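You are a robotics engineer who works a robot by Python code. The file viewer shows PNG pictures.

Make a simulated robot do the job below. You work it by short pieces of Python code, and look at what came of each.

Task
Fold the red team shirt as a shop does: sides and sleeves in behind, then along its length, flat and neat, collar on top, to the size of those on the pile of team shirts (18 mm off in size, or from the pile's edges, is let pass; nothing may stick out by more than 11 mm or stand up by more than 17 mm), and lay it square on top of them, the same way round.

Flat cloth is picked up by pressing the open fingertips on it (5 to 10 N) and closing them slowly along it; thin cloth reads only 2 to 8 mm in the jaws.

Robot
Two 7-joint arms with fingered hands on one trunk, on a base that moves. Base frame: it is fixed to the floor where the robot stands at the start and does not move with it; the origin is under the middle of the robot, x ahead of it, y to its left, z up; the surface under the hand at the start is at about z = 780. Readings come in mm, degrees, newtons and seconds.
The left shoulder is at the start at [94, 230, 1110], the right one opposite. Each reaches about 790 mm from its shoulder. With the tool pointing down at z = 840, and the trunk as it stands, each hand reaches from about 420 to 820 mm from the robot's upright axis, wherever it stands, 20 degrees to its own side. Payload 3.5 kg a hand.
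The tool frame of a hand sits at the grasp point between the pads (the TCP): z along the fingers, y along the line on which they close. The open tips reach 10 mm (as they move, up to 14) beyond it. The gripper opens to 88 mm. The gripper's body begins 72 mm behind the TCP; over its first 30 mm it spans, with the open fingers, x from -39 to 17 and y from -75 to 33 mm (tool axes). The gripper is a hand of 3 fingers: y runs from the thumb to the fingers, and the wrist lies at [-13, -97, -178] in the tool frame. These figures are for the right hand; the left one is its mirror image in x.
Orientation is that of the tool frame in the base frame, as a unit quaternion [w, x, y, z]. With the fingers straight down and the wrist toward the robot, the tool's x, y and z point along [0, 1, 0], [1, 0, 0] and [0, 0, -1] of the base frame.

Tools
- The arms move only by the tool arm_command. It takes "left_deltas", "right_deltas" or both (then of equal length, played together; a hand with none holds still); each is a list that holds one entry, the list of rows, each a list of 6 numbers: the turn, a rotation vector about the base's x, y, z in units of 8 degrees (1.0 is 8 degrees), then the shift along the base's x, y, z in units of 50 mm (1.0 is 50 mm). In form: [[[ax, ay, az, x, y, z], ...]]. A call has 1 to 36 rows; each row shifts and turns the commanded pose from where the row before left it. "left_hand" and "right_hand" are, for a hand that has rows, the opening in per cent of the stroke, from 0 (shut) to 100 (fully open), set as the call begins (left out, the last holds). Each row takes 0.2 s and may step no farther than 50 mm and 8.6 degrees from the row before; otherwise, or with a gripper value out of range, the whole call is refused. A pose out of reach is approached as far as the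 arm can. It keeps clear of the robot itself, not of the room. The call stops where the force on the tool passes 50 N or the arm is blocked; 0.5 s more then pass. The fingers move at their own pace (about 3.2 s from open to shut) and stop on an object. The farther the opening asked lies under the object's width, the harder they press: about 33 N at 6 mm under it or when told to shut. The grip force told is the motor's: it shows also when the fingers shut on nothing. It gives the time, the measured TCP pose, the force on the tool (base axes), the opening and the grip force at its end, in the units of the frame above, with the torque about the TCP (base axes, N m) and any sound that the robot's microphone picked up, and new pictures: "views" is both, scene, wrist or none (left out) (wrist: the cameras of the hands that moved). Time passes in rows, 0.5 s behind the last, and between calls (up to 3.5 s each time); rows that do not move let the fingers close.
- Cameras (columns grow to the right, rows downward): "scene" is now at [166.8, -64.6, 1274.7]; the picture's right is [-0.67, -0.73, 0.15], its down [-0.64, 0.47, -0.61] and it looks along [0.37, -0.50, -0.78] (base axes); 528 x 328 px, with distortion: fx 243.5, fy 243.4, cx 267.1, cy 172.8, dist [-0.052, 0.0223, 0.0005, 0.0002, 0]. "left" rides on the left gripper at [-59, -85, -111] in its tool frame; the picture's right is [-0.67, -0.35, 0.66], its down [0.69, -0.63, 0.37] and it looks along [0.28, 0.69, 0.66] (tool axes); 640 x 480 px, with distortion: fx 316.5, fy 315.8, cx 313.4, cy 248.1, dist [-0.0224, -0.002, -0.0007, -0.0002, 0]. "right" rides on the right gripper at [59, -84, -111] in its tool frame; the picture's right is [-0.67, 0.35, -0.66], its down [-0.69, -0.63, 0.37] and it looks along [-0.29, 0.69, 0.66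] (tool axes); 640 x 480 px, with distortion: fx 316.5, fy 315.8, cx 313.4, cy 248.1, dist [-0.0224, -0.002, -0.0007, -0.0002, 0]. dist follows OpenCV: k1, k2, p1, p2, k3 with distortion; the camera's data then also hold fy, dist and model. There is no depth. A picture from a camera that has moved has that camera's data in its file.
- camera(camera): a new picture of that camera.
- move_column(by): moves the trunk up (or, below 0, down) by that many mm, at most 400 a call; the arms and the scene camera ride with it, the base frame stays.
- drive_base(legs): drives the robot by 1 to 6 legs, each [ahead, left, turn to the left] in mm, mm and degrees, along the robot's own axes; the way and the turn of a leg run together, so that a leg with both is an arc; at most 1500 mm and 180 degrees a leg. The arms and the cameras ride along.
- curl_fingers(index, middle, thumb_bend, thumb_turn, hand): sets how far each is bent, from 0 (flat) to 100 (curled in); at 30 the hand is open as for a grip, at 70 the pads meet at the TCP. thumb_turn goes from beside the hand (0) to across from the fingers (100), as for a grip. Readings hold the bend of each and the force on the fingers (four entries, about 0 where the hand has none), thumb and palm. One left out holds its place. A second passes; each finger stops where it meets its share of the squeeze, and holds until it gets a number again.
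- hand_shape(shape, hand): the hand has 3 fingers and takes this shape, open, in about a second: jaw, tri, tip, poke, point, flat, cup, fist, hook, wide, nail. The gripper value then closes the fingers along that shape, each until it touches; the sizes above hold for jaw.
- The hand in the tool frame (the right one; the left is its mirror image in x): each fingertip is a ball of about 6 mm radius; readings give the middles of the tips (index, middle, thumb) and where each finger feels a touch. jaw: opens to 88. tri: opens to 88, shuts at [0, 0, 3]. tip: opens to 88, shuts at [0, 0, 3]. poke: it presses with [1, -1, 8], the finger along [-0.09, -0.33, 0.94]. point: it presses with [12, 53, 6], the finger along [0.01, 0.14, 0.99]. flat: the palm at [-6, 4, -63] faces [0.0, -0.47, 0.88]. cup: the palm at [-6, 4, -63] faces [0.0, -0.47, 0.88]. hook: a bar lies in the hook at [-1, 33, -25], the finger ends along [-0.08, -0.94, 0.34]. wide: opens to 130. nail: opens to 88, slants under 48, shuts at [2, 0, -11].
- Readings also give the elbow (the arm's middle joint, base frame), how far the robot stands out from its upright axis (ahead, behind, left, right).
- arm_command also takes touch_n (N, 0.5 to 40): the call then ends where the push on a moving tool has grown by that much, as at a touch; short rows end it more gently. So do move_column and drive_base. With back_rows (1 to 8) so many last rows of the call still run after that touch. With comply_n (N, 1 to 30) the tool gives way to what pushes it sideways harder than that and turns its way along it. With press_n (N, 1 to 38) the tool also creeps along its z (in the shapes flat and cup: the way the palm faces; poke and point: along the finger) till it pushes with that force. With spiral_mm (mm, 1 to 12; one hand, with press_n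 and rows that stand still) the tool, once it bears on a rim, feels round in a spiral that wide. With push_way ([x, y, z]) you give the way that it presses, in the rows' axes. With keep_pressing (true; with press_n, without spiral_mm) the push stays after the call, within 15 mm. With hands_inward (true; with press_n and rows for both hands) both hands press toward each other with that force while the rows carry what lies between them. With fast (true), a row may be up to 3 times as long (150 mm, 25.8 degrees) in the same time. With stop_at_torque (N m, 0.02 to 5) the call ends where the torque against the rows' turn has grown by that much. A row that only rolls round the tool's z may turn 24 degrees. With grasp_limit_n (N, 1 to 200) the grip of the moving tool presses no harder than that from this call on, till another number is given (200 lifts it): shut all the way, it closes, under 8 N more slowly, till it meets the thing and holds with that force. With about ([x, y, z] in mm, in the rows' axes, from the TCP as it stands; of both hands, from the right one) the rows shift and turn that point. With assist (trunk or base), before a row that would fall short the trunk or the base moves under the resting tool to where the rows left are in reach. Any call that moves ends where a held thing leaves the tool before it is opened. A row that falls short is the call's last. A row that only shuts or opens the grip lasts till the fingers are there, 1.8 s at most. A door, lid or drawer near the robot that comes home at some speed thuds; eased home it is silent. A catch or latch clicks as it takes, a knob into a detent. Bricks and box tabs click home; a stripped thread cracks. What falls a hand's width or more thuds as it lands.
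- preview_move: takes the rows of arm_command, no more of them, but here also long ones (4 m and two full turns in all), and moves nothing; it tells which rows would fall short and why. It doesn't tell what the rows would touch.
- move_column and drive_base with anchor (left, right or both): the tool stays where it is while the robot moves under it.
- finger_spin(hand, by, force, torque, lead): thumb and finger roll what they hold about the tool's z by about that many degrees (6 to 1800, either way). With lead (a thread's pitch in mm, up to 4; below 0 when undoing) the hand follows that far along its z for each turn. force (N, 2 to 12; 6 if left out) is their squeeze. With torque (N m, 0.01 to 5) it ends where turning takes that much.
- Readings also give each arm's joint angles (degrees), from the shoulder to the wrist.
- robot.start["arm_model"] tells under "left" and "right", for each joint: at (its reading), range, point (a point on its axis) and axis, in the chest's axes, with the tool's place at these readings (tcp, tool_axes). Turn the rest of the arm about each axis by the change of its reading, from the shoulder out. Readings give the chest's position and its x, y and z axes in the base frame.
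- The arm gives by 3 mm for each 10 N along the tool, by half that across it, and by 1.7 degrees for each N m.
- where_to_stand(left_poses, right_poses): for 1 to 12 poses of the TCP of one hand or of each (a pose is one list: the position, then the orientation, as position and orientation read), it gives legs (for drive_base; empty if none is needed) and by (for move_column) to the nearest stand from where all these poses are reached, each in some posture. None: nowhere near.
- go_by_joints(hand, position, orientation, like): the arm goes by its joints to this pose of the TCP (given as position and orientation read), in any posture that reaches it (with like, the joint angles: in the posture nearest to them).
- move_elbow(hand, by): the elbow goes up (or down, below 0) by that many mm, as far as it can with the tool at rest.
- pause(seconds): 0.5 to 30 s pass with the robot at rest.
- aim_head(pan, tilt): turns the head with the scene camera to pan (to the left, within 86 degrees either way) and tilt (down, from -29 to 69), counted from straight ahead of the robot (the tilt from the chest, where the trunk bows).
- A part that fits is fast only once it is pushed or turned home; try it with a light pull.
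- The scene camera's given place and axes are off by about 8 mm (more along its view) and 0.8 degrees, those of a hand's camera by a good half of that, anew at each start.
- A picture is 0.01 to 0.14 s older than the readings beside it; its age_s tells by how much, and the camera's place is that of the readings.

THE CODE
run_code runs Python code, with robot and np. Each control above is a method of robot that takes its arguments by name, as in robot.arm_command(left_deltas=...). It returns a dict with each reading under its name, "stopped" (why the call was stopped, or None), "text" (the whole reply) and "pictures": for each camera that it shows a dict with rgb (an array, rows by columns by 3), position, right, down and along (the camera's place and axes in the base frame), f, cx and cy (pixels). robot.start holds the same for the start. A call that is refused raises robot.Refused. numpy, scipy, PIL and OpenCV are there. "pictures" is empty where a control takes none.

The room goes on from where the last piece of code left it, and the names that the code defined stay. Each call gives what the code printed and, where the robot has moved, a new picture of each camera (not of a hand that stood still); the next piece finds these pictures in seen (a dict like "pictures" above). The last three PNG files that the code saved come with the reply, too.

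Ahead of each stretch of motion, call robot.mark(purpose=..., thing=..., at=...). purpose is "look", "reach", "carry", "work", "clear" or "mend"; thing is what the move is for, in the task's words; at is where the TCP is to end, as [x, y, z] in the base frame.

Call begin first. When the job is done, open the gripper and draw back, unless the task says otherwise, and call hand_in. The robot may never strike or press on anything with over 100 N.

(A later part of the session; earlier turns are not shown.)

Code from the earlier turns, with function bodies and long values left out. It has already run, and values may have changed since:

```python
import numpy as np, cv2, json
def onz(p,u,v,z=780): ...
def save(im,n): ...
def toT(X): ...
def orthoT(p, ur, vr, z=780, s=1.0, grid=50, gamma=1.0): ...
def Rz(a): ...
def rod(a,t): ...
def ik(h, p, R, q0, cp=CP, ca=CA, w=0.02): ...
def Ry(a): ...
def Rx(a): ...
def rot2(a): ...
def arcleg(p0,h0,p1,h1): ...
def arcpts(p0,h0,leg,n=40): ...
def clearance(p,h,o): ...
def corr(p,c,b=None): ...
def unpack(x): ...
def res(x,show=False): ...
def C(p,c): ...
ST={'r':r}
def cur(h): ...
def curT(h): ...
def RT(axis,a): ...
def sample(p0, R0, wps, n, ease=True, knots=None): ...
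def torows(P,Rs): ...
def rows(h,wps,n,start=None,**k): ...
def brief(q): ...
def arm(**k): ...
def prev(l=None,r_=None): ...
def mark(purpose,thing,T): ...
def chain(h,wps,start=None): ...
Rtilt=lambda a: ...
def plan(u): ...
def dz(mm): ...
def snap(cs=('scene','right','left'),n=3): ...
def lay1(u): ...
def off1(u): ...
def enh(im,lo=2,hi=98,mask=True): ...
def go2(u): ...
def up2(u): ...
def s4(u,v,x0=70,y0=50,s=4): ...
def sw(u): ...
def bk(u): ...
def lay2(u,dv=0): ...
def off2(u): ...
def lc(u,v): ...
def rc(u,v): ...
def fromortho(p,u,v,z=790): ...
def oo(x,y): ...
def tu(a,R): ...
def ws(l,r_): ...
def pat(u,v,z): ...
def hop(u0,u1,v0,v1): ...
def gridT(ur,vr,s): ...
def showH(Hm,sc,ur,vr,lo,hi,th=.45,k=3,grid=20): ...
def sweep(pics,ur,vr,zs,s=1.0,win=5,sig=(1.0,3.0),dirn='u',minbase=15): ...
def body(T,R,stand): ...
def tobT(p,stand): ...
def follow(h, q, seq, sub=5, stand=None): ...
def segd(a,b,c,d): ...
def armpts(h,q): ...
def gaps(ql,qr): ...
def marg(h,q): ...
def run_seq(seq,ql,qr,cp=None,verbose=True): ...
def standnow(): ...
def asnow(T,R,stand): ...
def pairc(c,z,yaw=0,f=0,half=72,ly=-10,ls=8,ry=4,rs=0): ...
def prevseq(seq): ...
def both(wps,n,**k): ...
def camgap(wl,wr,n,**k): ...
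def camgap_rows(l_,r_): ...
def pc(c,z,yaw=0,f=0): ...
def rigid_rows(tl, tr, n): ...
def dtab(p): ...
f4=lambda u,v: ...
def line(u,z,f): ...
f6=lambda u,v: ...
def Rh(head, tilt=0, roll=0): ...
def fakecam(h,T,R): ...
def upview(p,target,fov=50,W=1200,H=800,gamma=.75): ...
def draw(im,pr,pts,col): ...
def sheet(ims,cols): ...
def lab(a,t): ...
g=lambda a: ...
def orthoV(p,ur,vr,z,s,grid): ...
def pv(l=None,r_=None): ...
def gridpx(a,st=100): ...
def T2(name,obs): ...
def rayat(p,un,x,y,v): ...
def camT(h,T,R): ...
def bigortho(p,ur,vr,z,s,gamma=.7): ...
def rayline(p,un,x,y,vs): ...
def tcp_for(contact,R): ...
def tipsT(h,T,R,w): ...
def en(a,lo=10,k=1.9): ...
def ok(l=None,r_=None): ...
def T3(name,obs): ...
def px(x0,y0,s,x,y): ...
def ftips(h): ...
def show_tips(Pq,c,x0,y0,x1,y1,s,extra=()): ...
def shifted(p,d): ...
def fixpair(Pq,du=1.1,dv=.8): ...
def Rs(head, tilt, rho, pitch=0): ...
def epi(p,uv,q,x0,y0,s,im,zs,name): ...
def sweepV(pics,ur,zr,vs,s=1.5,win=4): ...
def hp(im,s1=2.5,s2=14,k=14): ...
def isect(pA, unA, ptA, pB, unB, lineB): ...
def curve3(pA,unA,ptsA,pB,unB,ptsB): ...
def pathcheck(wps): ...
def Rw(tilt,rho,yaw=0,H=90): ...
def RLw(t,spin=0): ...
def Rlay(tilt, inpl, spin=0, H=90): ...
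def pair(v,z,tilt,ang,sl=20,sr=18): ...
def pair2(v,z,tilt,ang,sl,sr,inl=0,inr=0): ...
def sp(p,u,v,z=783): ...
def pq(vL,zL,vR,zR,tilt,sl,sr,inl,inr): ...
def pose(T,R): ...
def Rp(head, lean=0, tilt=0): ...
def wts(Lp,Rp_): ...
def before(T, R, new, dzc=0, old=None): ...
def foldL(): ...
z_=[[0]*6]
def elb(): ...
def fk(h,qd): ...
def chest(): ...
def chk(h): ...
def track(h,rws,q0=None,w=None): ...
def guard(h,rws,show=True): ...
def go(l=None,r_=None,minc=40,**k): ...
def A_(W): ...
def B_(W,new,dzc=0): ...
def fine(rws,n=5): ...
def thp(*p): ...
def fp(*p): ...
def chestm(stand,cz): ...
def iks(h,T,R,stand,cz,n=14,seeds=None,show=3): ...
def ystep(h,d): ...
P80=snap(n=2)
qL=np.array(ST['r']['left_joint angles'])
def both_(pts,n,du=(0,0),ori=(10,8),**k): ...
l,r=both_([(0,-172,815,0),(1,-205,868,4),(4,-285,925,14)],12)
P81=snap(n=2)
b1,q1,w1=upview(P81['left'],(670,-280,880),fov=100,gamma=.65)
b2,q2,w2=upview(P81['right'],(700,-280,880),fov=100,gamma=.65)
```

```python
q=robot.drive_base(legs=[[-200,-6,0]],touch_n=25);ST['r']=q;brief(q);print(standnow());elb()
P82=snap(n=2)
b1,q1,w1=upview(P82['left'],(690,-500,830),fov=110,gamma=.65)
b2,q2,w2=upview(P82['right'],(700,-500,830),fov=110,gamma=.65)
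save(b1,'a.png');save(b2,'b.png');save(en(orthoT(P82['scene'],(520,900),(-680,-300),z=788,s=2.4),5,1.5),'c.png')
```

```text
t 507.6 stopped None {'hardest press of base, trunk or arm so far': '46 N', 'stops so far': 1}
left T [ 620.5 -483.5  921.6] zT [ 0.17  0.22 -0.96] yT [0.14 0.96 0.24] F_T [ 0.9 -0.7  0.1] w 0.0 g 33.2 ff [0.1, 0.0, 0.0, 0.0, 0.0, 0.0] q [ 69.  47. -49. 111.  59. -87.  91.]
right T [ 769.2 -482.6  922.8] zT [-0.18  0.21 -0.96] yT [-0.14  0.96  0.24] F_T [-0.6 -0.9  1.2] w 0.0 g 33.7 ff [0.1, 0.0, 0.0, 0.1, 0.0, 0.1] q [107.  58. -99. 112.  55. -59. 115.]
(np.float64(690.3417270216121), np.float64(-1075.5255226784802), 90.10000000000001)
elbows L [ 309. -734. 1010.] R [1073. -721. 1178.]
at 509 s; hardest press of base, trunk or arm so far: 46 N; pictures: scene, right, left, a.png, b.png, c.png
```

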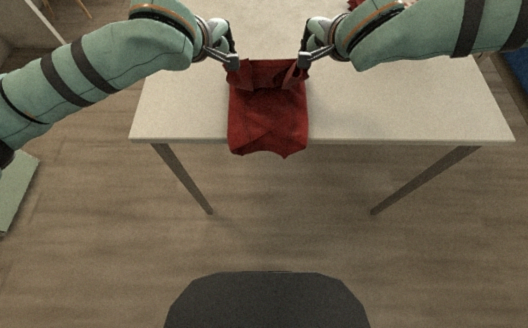

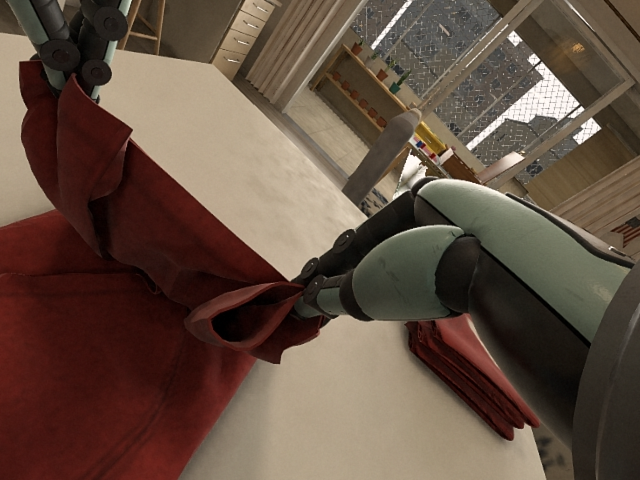

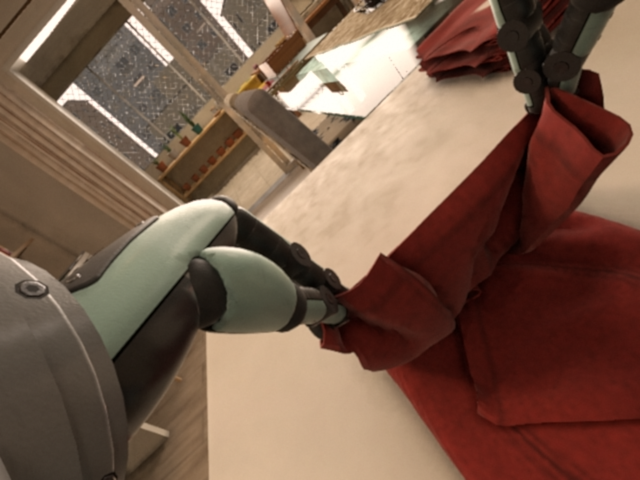

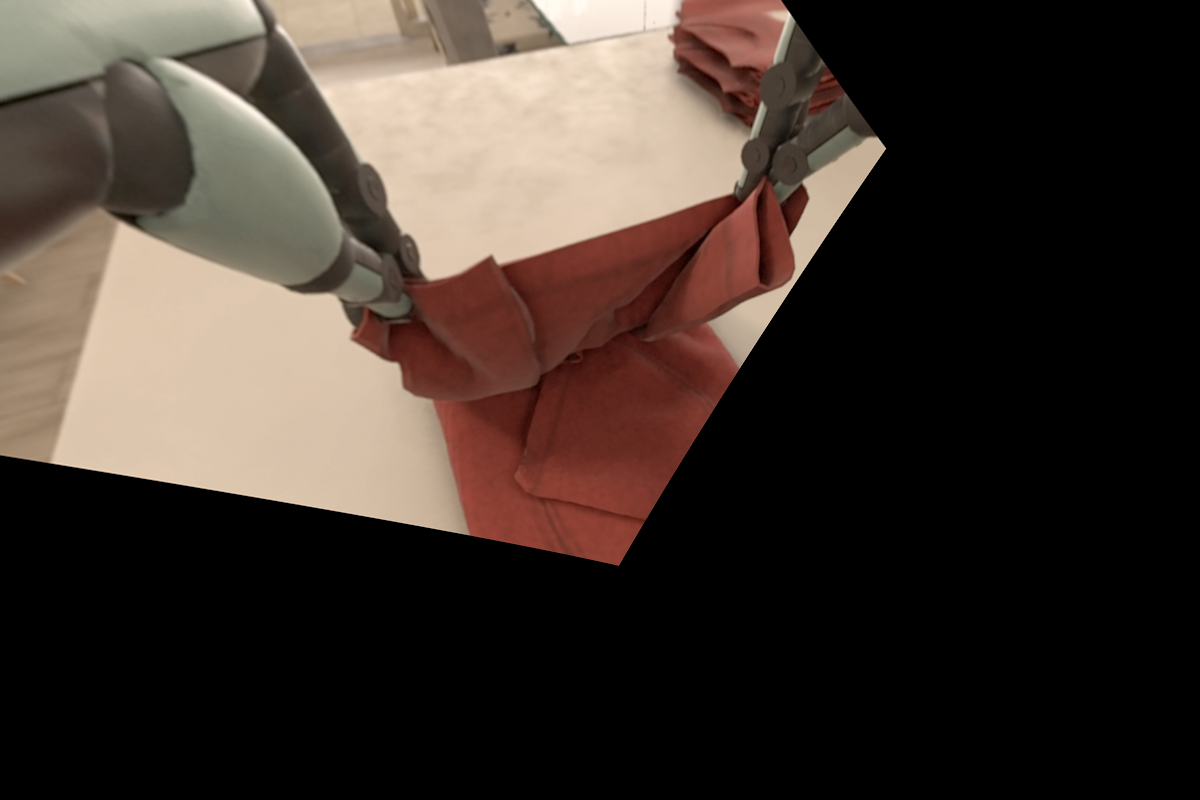

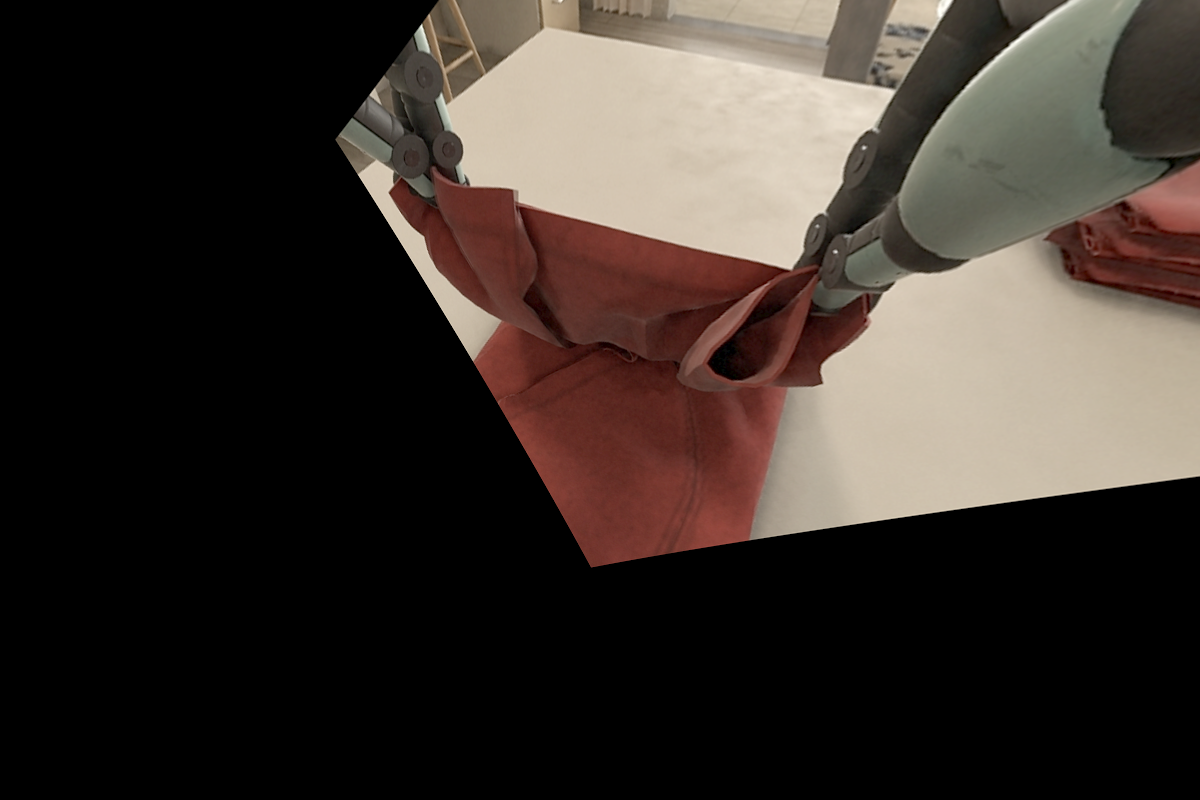

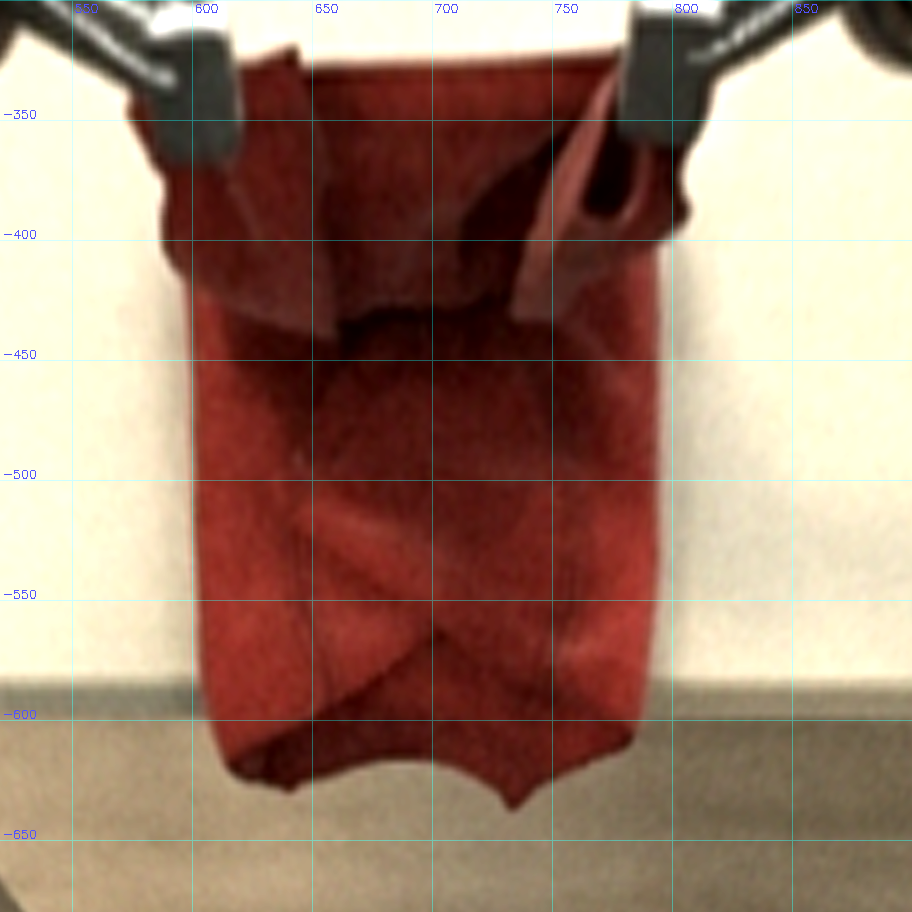

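```python
B1,B2=P82['left'],P82['right']
b1,q1,w1=upview(P82['left'],(730,-490,890),fov=55,gamma=.55)
b2,q2,w2=upview(P82['right'],(720,-490,890),fov=70,gamma=.55)
b3,q3,w3=upview(P82['scene'],(700,-490,880),fov=25,gamma=.55)
save(b1,'a.png');save(b2,'b.png');save(b3,'c.png')
print(toT(B1['position']),toT(B2['position']))
```

```text
[ 646.82683749 -606.6558753  1023.87302227] [ 744.82166461 -600.90065657 1014.53578925]
at 509 s; hardest press of base, trunk or arm so far: 46 N; pictures: a.png, b.png, c.png
```

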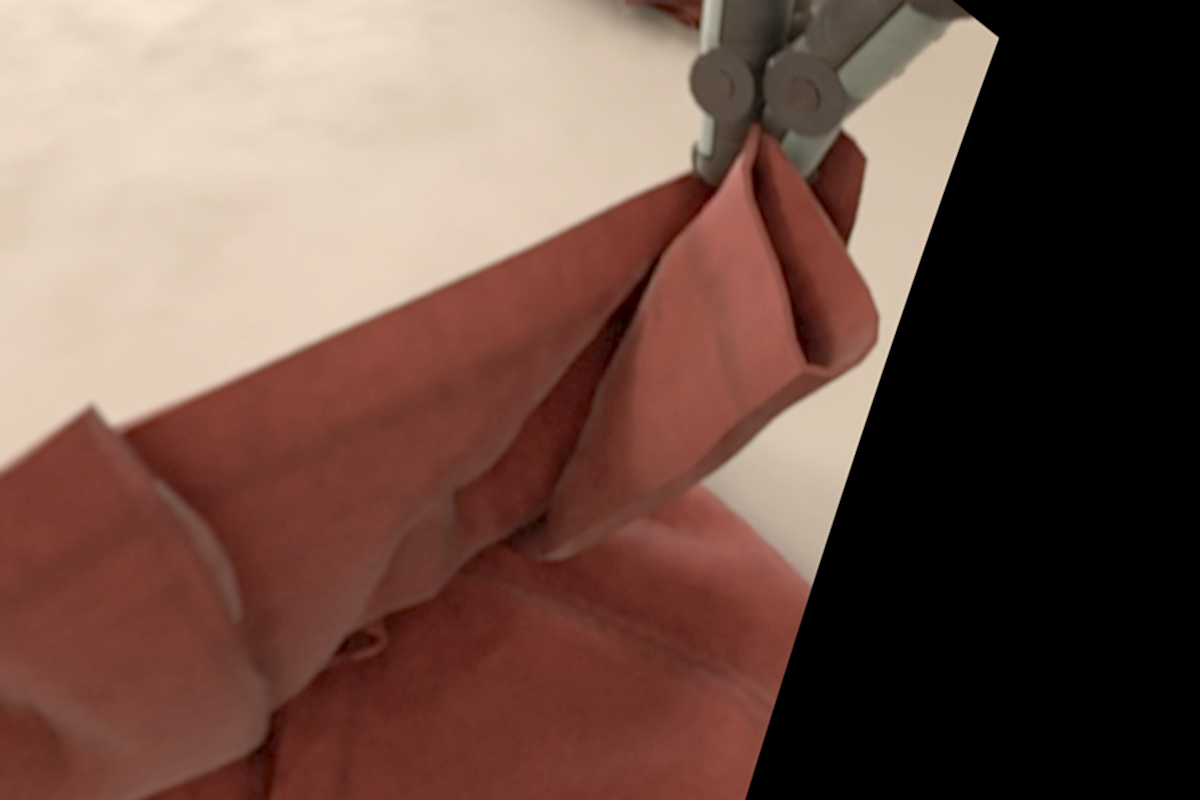

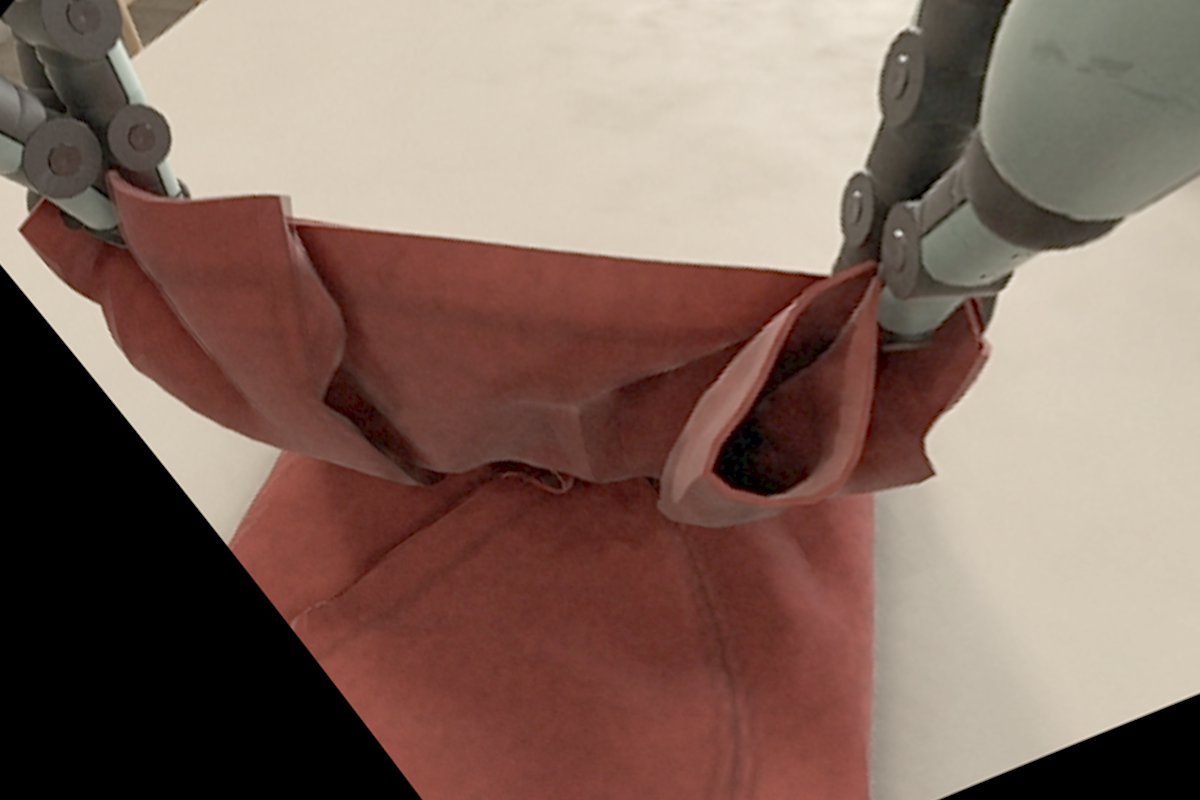

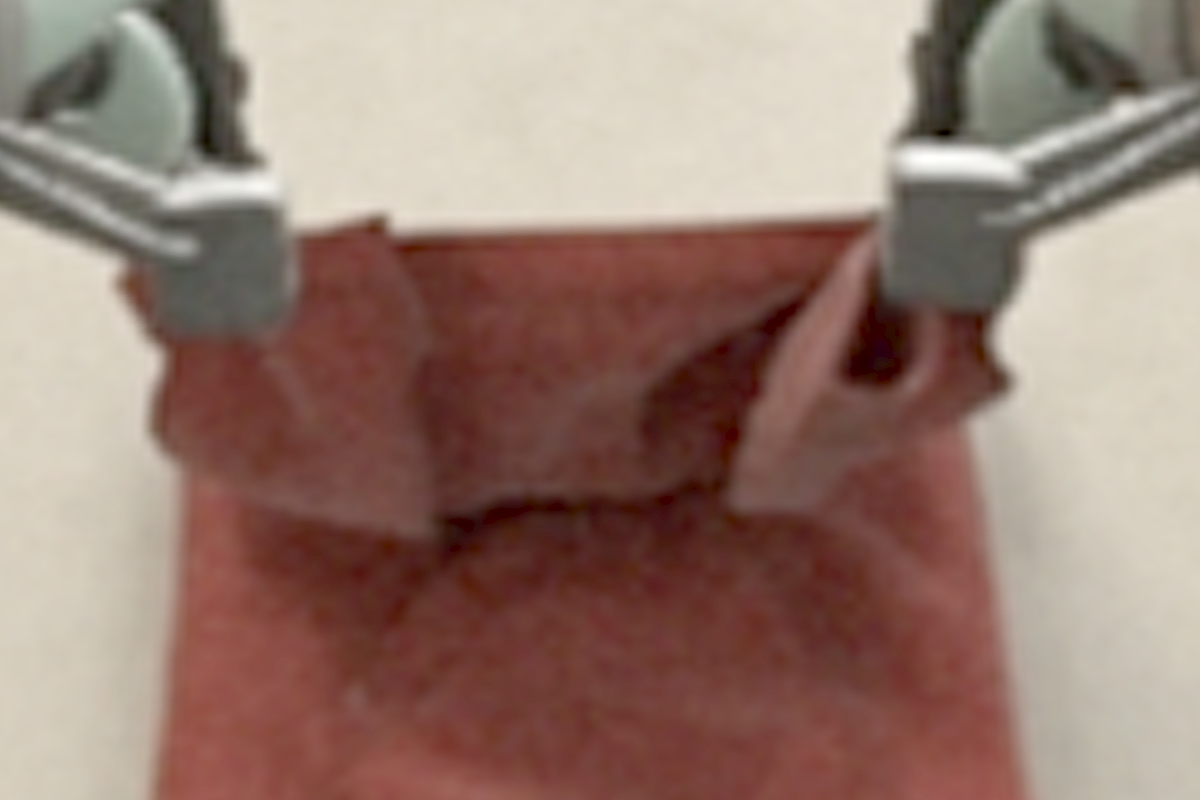

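```python
B3=P82['scene']
T2('flap corner in',[(B1,w1,806,368),(B2,w2,714,470)])
T2('flap corner out',[(B1,w1,878,325),(B2,w2,845,478)])
T2('flap top at pinch',[(B1,w1,757,126),(B2,w2,873,263)])
T2('flap knee',[(B1,w1,550,555),(B2,w2,660,510),(B3,w3,730,508)])
T2('L flap corner',[(B1,w1,92,405),(B2,w2,286,196)])
T2('R outer corner',[(B1,w1,866,158),(B2,w2,987,347)])
print('hem');curve3(B2,w2,[(350,224),(500,243),(650,260),(800,272)],B1,w1,[(122,433),(300,350),(500,262),(695,175)])
print(curT('left'),curT('right'))
```

```text
flap corner in [ 744.3 -521.3  913. ] [0.5, 0.5]
flap corner out [ 763.8 -516.9  909.8] [1.3, 1.3]
flap top at pinch [ 763.5 -486.7  929.3] [0.2, 0.2]
flap knee [ 730.8 -469.3  826.9] [0.6, 0.9, 1.4]
L flap corner [ 656.4 -478.9  920.5] [0.1, 0.1]
R outer corner [ 783.  -493.4  920.5] [0.3, 0.3]
hem
(350, 224) [([675.0, -490.0, 925.0], [256.0, 371.0])]
(500, 243) [([699.0, -479.0, 917.0], [386.0, 312.0])]
(650, 260) [([727.0, -477.0, 916.0], [537.0, 246.0])]
(800, 272) [([753.0, -484.0, 923.0], [695.0, 175.0])]
[ 620.48343551 -483.53158765  921.6       ] [ 769.24221512 -482.5959122   922.8       ]
at 509 s; hardest press of base, trunk or arm so far: 46 N; pictures: none, as the robot has not moved
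```

```python
l,r=both_([(8,-520,905,28),(5,-552,872,42)],8)
q=go(l,r)
P83=snap(n=2)
B1,B2,B3=P83['left'],P83['right'],P83['scene']
b1,q1,w1=upview(B1,(705,-560,840),fov=90,gamma=.55)
b2,q2,w2=upview(B2,(690,-560,840),fov=90,gamma=.55)
b3,q3,w3=upview(B3,(700,-540,840),fov=30,gamma=.55)
save(b1,'a.png');save(b2,'b.png');save(b3,'c.png')
```

```text
left elbow clearance 856 end elbow [ 278. -804.  926.] q [ 47.  47. -60. 128.   2. -83. 105.]
right elbow clearance 936 end elbow [1077. -715. 1069.] q [  85.   52. -101.  128.   14. -100.  146.]
t 514.8 stopped None {"left joints allow a turn about the tool's z of": [220.0, -80.0], "right joints allow a turn about the tool's z of": [100.0, -260.0], 'hardest press of base, trunk or arm so far': '46 N', 'stops so far': 1}
left T [ 615.9 -553.1  872.3] zT [ 0.17  0.64 -0.75] yT [0.14 0.73 0.66] F_T [-1.1  1.6  1. ] w 0.0 g 32.7 ff [0.1, 0.0, 0.1, 0.0, 0.0, 0.0] q [ 47.  47. -59. 128.   2. -83. 104.]
right T [ 764.  -552.8  872.1] zT [-0.17  0.64 -0.75] yT [-0.14  0.74  0.66] F_T [-0.6 -0.4  1. ] w 0.0 g 33.0 ff [0.1, 0.0, 0.0, 0.0, 0.0, 0.1] q [  84.   52. -100.  128.   14. -100.  145.]
elbows L [ 281. -806.  926.] R [1080. -719. 1066.]
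at 516 s; hardest press of base, trunk or arm so far: 46 N; pictures: scene, right, left, a.png, b.png, c.png
```

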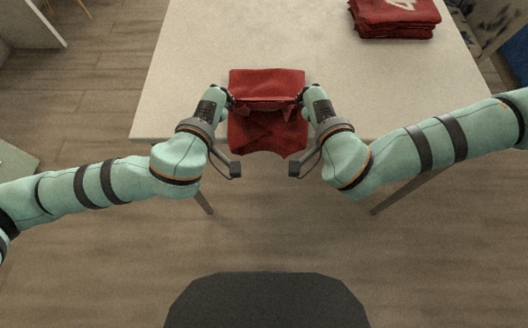

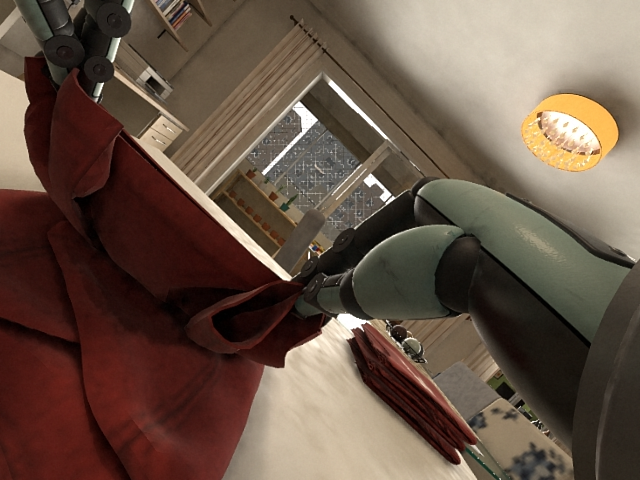

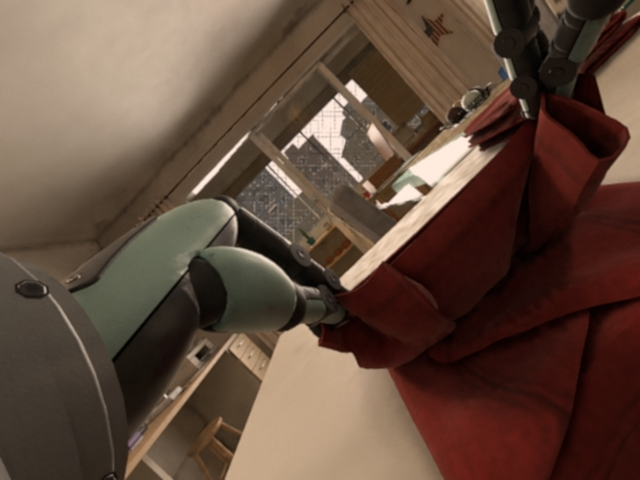

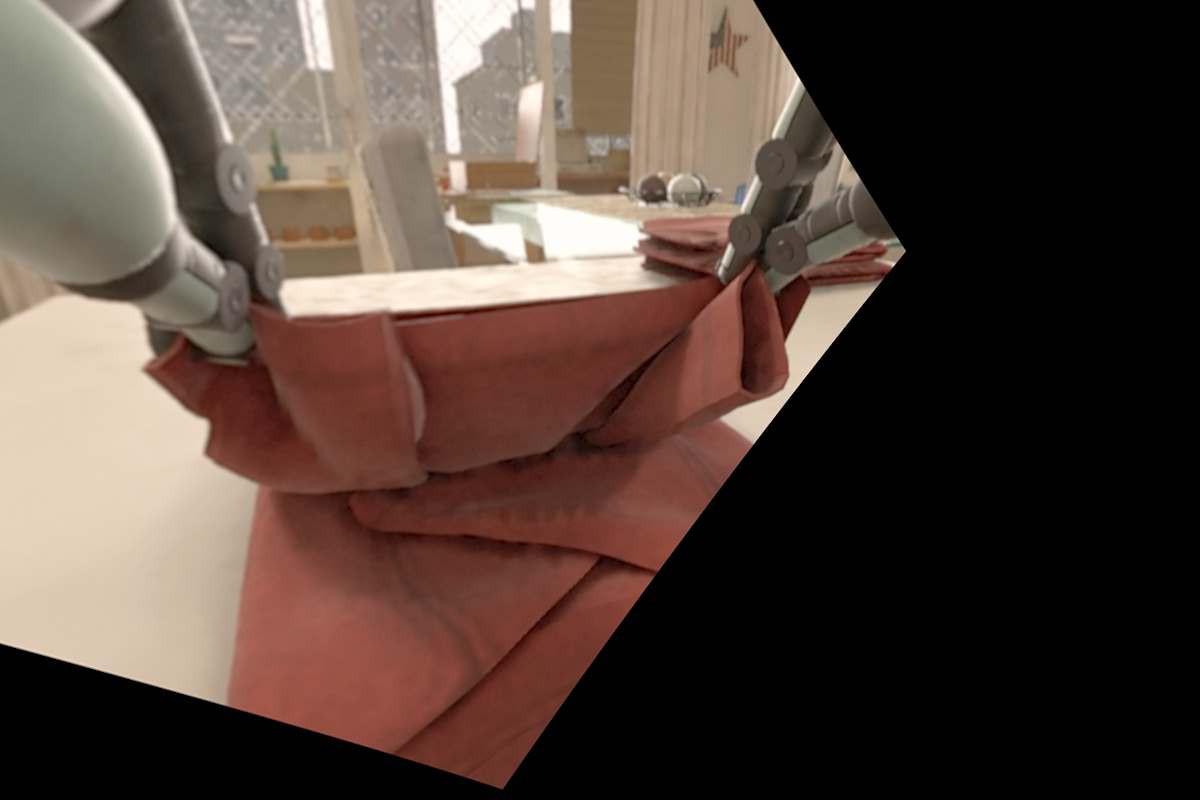

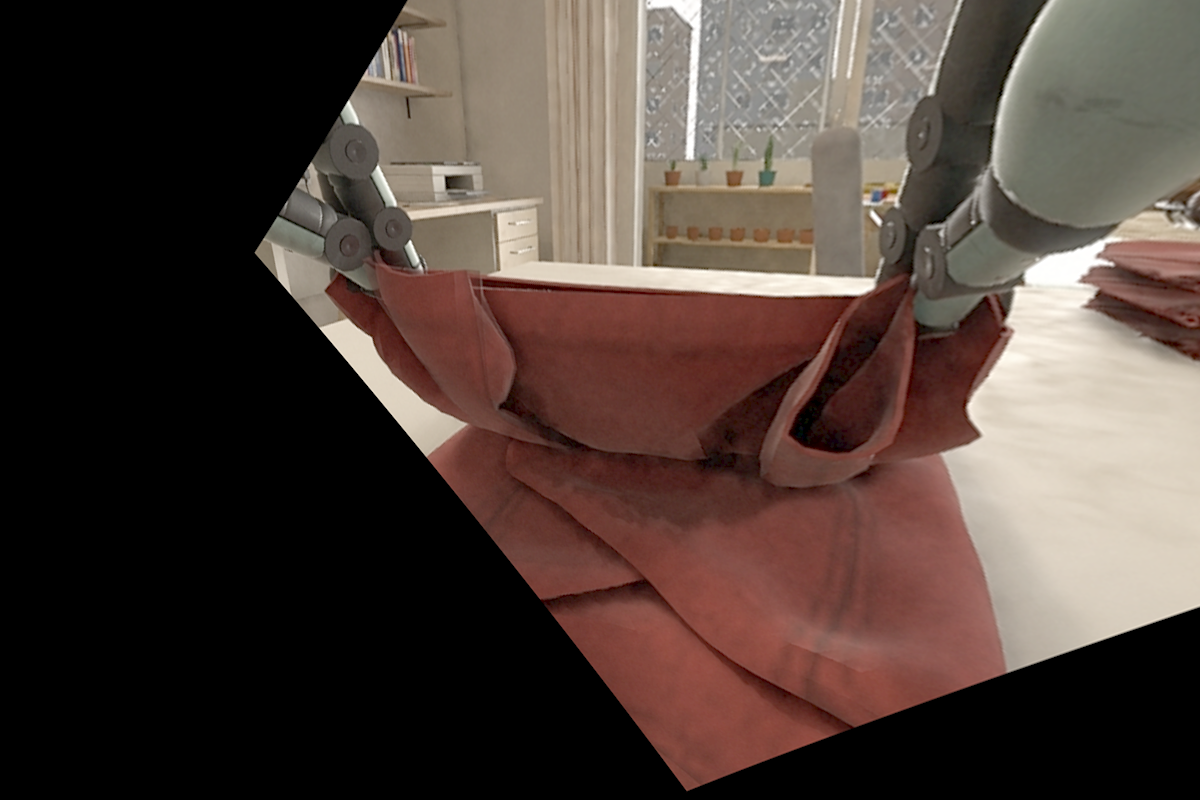

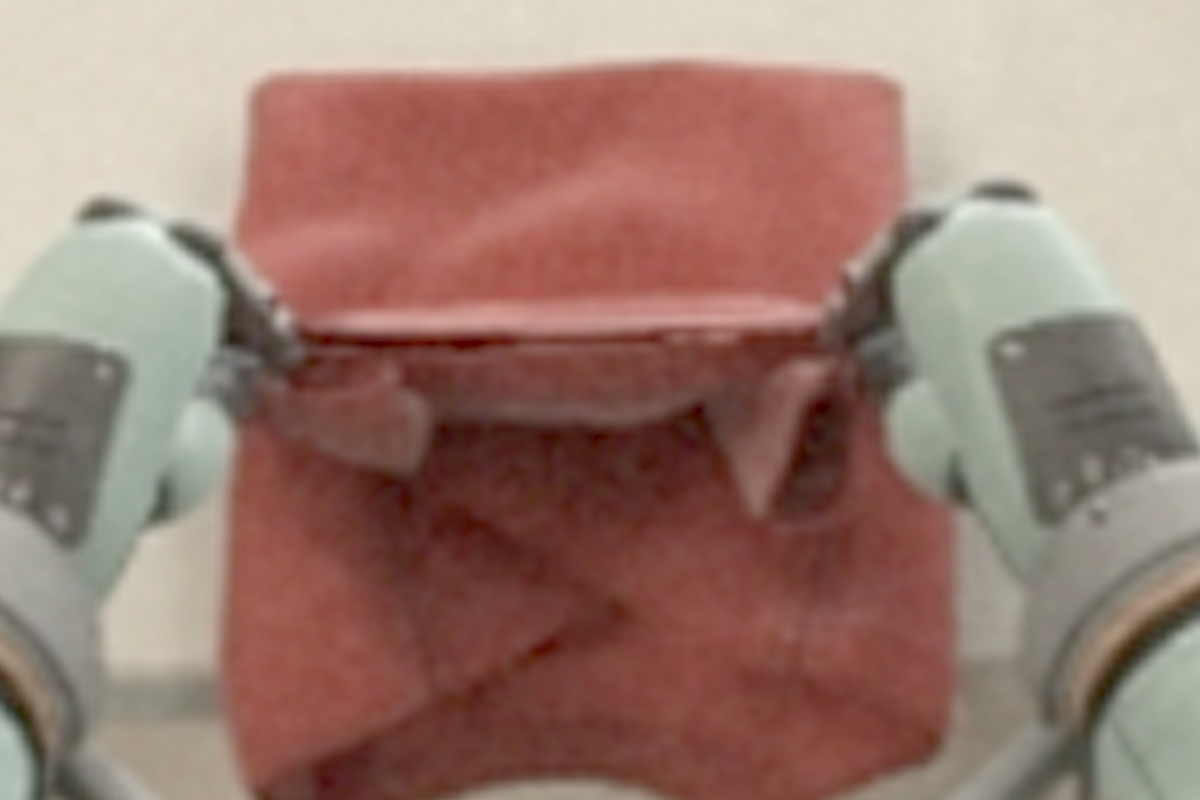

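```python
RLe=Rlay(45,-12,-8);RRe=Rlay(45,24,-18)
l=rows('left',[(np.array([616,-583,846.]),RLe)],7);r=rows('right',[(np.array([764,-583,846.]),RRe)],7)
print(camgap_rows(l,r))
q=go(l,r)
def look3(Pq,tgt=(697,-595,815),fov=90):
    global B1,B2,B3,w1,w2,w3,q1,q2,q3
    B1,B2,B3=Pq['left'],Pq['right'],Pq['scene']
    b1,q1,w1=upview(B1,tgt,fov=fov,gamma=.55)
    b2,q2,w2=upview(B2,tgt,fov=fov,gamma=.55)
    b3,q3,w3=upview(B3,(tgt[0],tgt[1]+70,800),fov=34,gamma=.55)
    save(b1,'a.png');save(b2,'b.png');save(b3,'c.png')
P84=snap(n=2);look3(P84)
```

```text
[95. 94. 93. 93. 92. 92. 92.]
left elbow clearance 837 end elbow [ 272. -832.  909.] q [ 41.  47. -64. 129. -11. -80. 109.]
right elbow clearance 853 end elbow [1083. -755.  969.] q [  63.   47.  -93.  125.   -2. -112.  171.]
t 521.7 stopped None {"left joints allow a turn about the tool's z of": [210.0, -80.0], "right joints allow a turn about the tool's z of": [80.0, -180.0], 'hardest press of base, trunk or arm so far': '46 N', 'stops so far': 1}
left T [ 616.3 -582.5  845.9] zT [ 0.21  0.67 -0.71] yT [0.14 0.7  0.7 ] F_T [-0.8 -0.   1.5] w 0.0 g 32.8 ff [0.1, 0.0, 0.0, 0.0, 0.1, 0.0] q [ 41.  47. -63. 129. -11. -80. 108.]
right T [ 763.5 -582.7  845.5] zT [-0.39  0.74 -0.55] yT [0.31 0.67 0.67] F_T [-0.6 -0.6  2.2] w 0.0 g 33.5 ff [0.0, 0.0, 0.0, 0.0, 0.0, 0.0] q [  52.   46.  -81.  125.  -12. -102.  158.]
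elbows L [ 273. -833.  909.] R [1094. -790.  931.]
at 523 s; hardest press of base, trunk or arm so far: 46 N; pictures: scene, right, left, a.png, b.png, c.png
```

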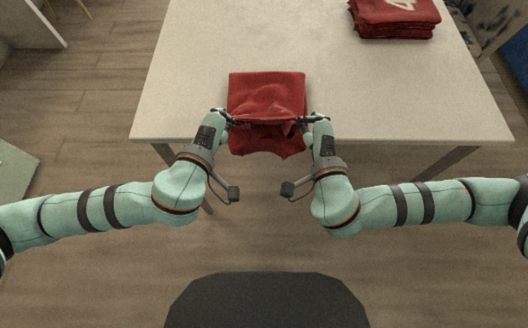

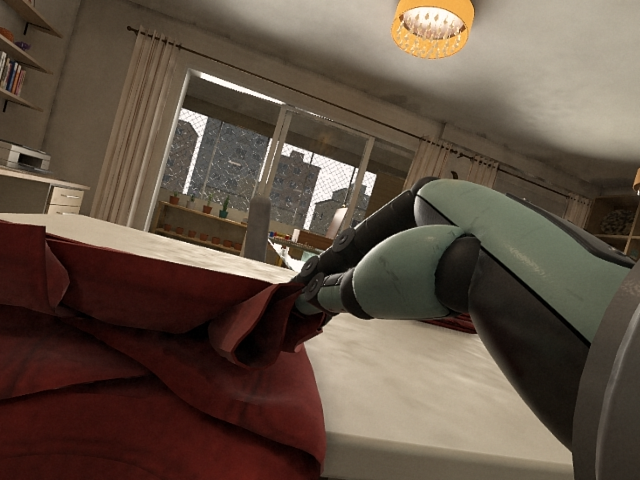

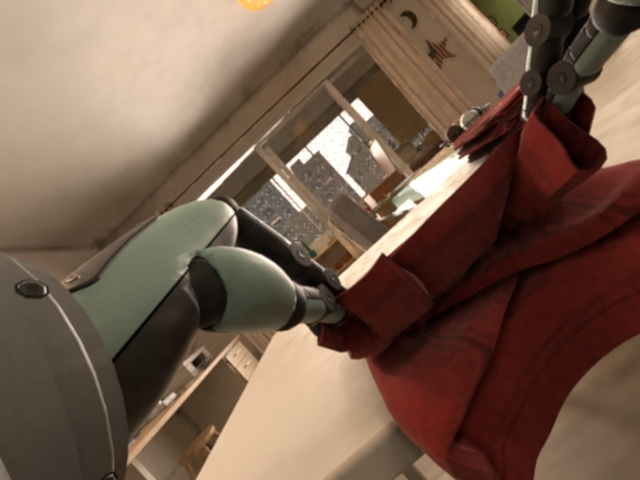

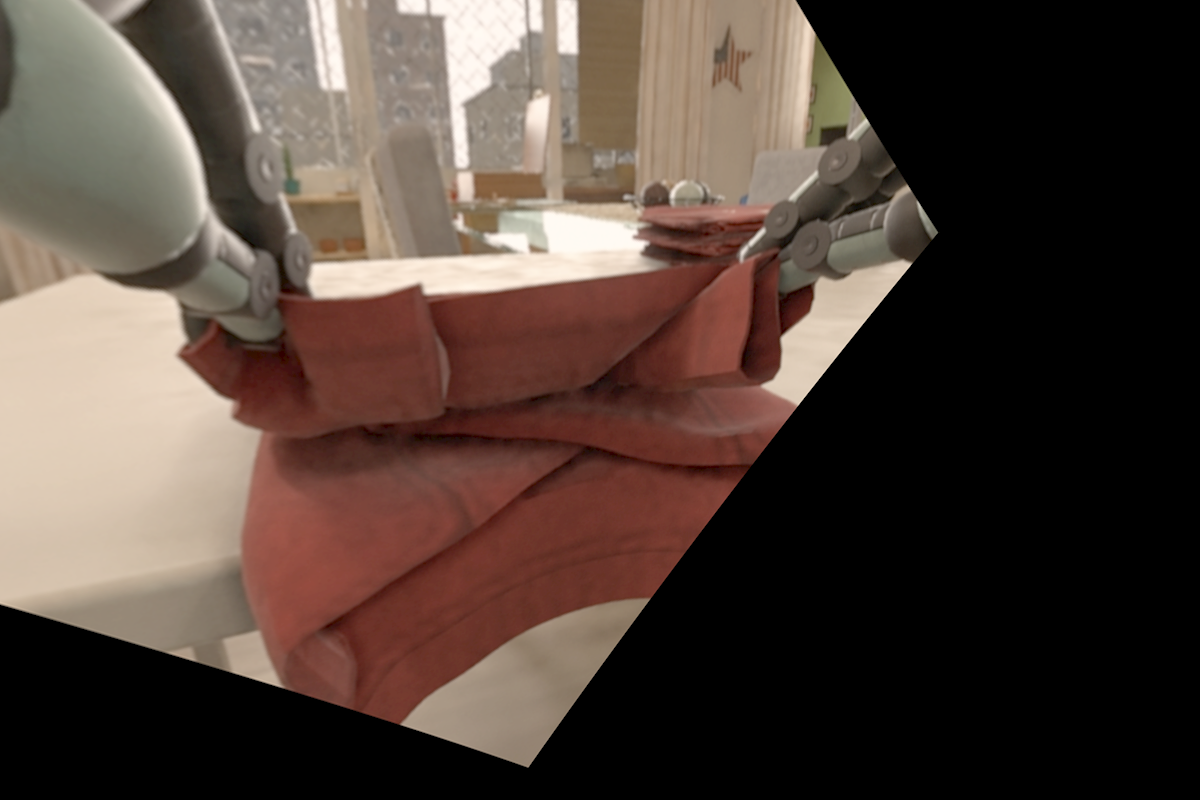

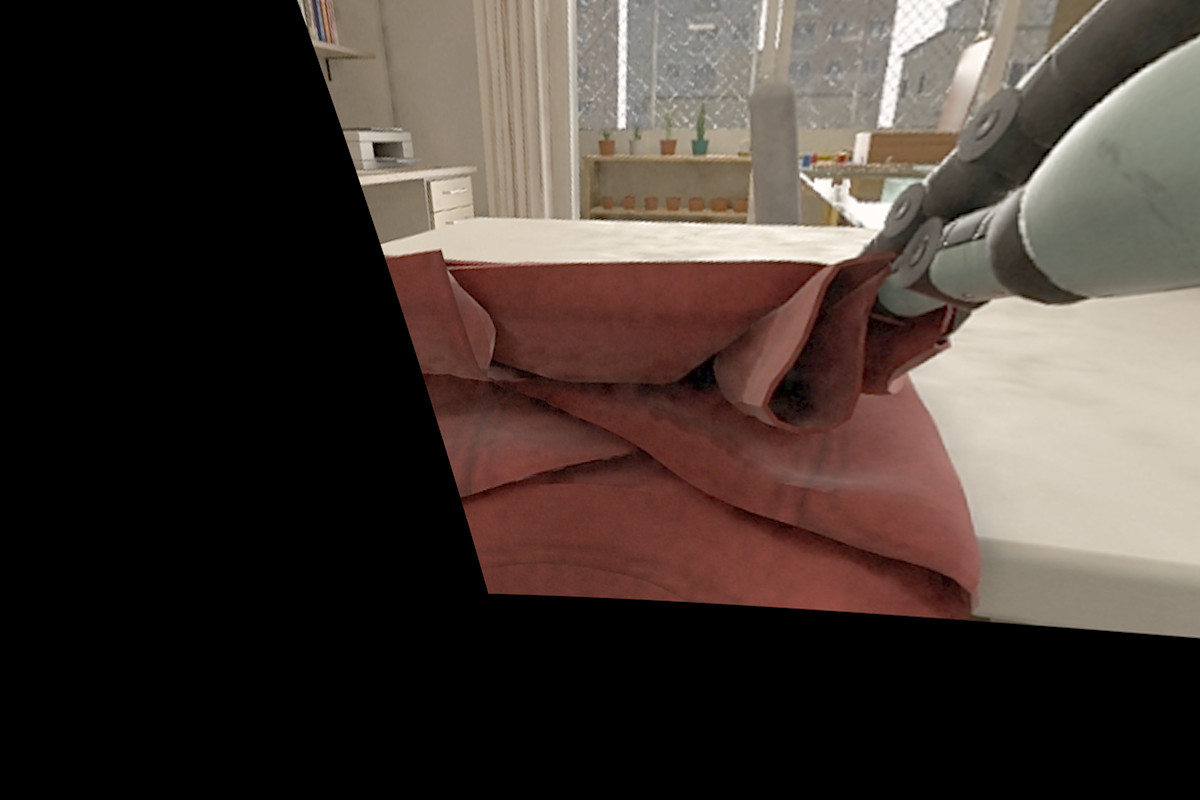

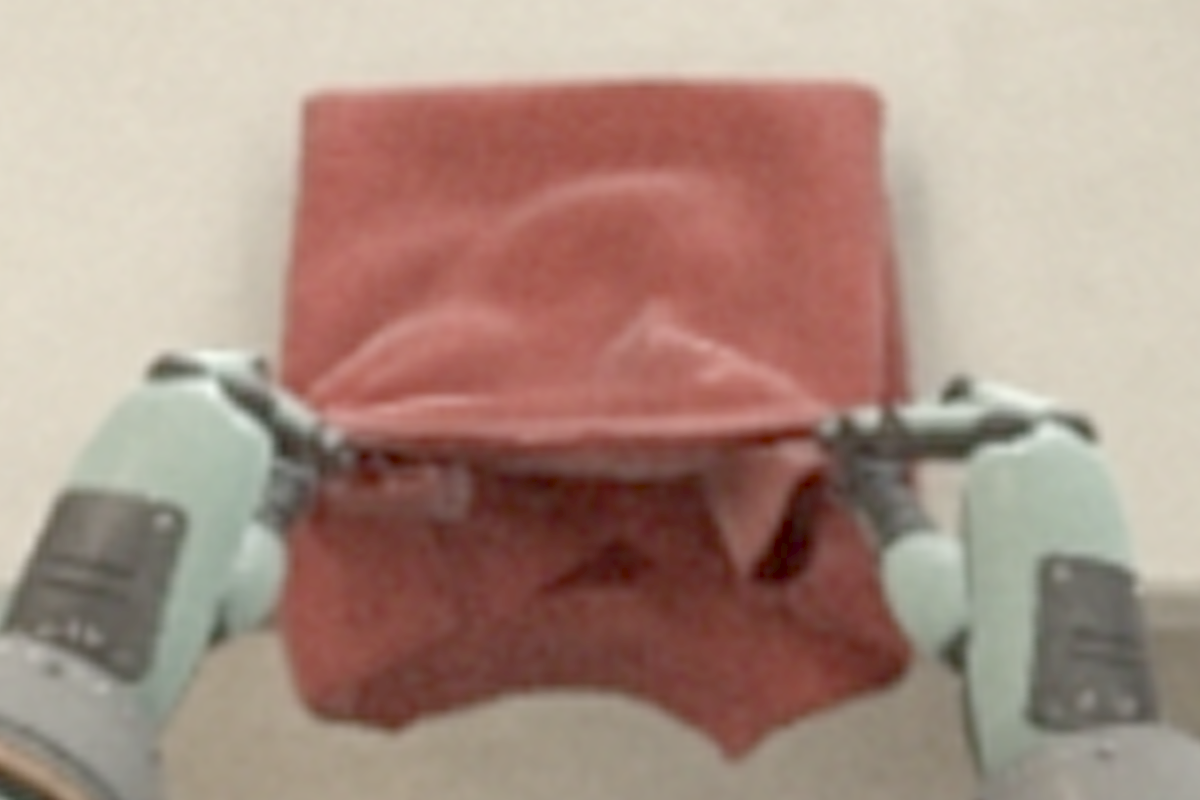

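```python
T2('flap corner in',[(B1,w1,742,372),(B2,w2,765,408)])
T2('flap corner out',[(B1,w1,780,368),(B2,w2,848,420)])
T2('L flap corner',[(B1,w1,420,286),(B2,w2,440,250)])
T2('cross',[(B1,w1,587,447),(B2,w2,640,450),(B3,w3,615,545)])
T2('L sh corner',[(B1,w1,285,655),(B3,w3,312,712)])
T2('R sh corner',[(B2,w2,975,595),(B3,w3,905,665)])
for z in (795,805):
    print(z,[toT(onz(B3,*w3(x,y),z=z)).round().tolist() for x,y in [(305,97),(450,87),(700,78),(878,88)]])
print('left edge',[toT(onz(B3,*w3(x,y),z=795)).round().tolist() for x,y in [(298,200),(285,330)]])
print('right edge top',[toT(onz(B3,*w3(x,y),z=800)).round().tolist() for x,y in [(882,200),(880,300),(878,400)]])
print('right edge bottom',[toT(onz(B3,*w3(x,y),z=788)).round().tolist() for x,y in [(895,260),(910,380)]])
print('table edge',[toT(onz(B3,*w3(x,y),z=779)).round().tolist() for x,y in [(1190,582)]],[toT(onz(B2,*w2(x,y),z=779)).round().tolist() for x,y in [(990,540),(1190,562)]],[toT(onz(B1,*w1(x,y),z=779)).round().tolist() for x,y in [(230,560),(10,600)]])
```

```text
flap corner in [ 735.6 -606.3  821.9] [0.0, 0.0]
flap corner out [ 753.2 -601.   819. ] [0.4, 0.4]
L flap corner [ 652.8 -585.2  848. ] [0.1, 0.1]
cross [ 702.3 -570.   788.8] [0.4, 1.0, 1.3]
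L sh corner [ 613.8 -616.4  773.9] [1.0, 1.0]
R sh corner [ 783.1 -608.4  783.7] [0.7, 0.7]
795 [[595.0, -386.0, 795.0], [646.0, -381.0, 795.0], [733.0, -377.0, 795.0], [795.0, -383.0, 795.0]]
805 [[598.0, -397.0, 805.0], [647.0, -392.0, 805.0], [732.0, -388.0, 805.0], [793.0, -394.0, 805.0]]
left edge [[597.0, -436.0, 795.0], [598.0, -492.0, 795.0]]
right edge top [[790.0, -442.0, 800.0], [785.0, -485.0, 800.0], [781.0, -526.0, 800.0]]
right edge bottom [[794.0, -458.0, 788.0], [794.0, -508.0, 788.0]]
table edge [[870.0, -578.0, 779.0]] [[797.0, -579.0, 779.0], [842.0, -578.0, 779.0]] [[598.0, -580.0, 779.0], [552.0, -579.0, 779.0]]
at 523 s; hardest press of base, trunk or arm so far: 46 N; pictures: none, as the robot has not moved
```

```python
RLe=Rlay(50,-18,-4);RRe=Rlay(48,26,-18)
l=rows('left',[(np.array([618,-598,825.]),Rlay(48,-15,-6)),(np.array([622,-609,804.]),RLe)],7);r=rows('right',[(np.array([764,-594,825.]),RRe),(np.array([771,-603,806.]),RRe)],7)
print(camgap_rows(l,r))
q=go(l,r)
P85=snap(n=2);look3(P85,(697,-605,785))
```

```text
[ 92.  94.  96.  98. 101. 103. 105.]
left elbow clearance 793 end elbow [ 271. -866.  885.] q [ 34.  46. -69. 123. -34. -74. 122.]
right elbow clearance 799 end elbow [1096. -807.  916.] q [  48.   45.  -87.  119.  -24. -102.  166.]
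t 528.6 stopped None {"left joints allow a turn about the tool's z of": [160.0, -90.0], "right joints allow a turn about the tool's z of": [90.0, -180.0], 'hardest press of base, trunk or arm so far': '46 N', 'stops so far': 1}
left T [ 621.3 -609.4  804.1] zT [ 0.31  0.72 -0.63] yT [0.07 0.64 0.77] F_T [-0.4  0.4  2.3] w 0.0 g 33.1 ff [0.0, 0.0, 0.0, 0.0, 0.0, 0.1] q [ 34.  46. -69. 123. -34. -74. 123.]
right T [ 771.6 -603.1  806.5] zT [-0.41  0.76 -0.51] yT [0.31 0.64 0.71] F_T [-0.9  0.2  1.7] w 0.0 g 32.8 ff [0.1, 0.0, 0.0, 0.0, 0.0, 0.1] q [ 39.  44. -77. 119. -31. -92. 157.]
elbows L [ 273. -867.  886.] R [1102. -841.  892.]
at 529 s; hardest press of base, trunk or arm so far: 46 N; pictures: scene, right, left, a.png, b.png, c.png
```

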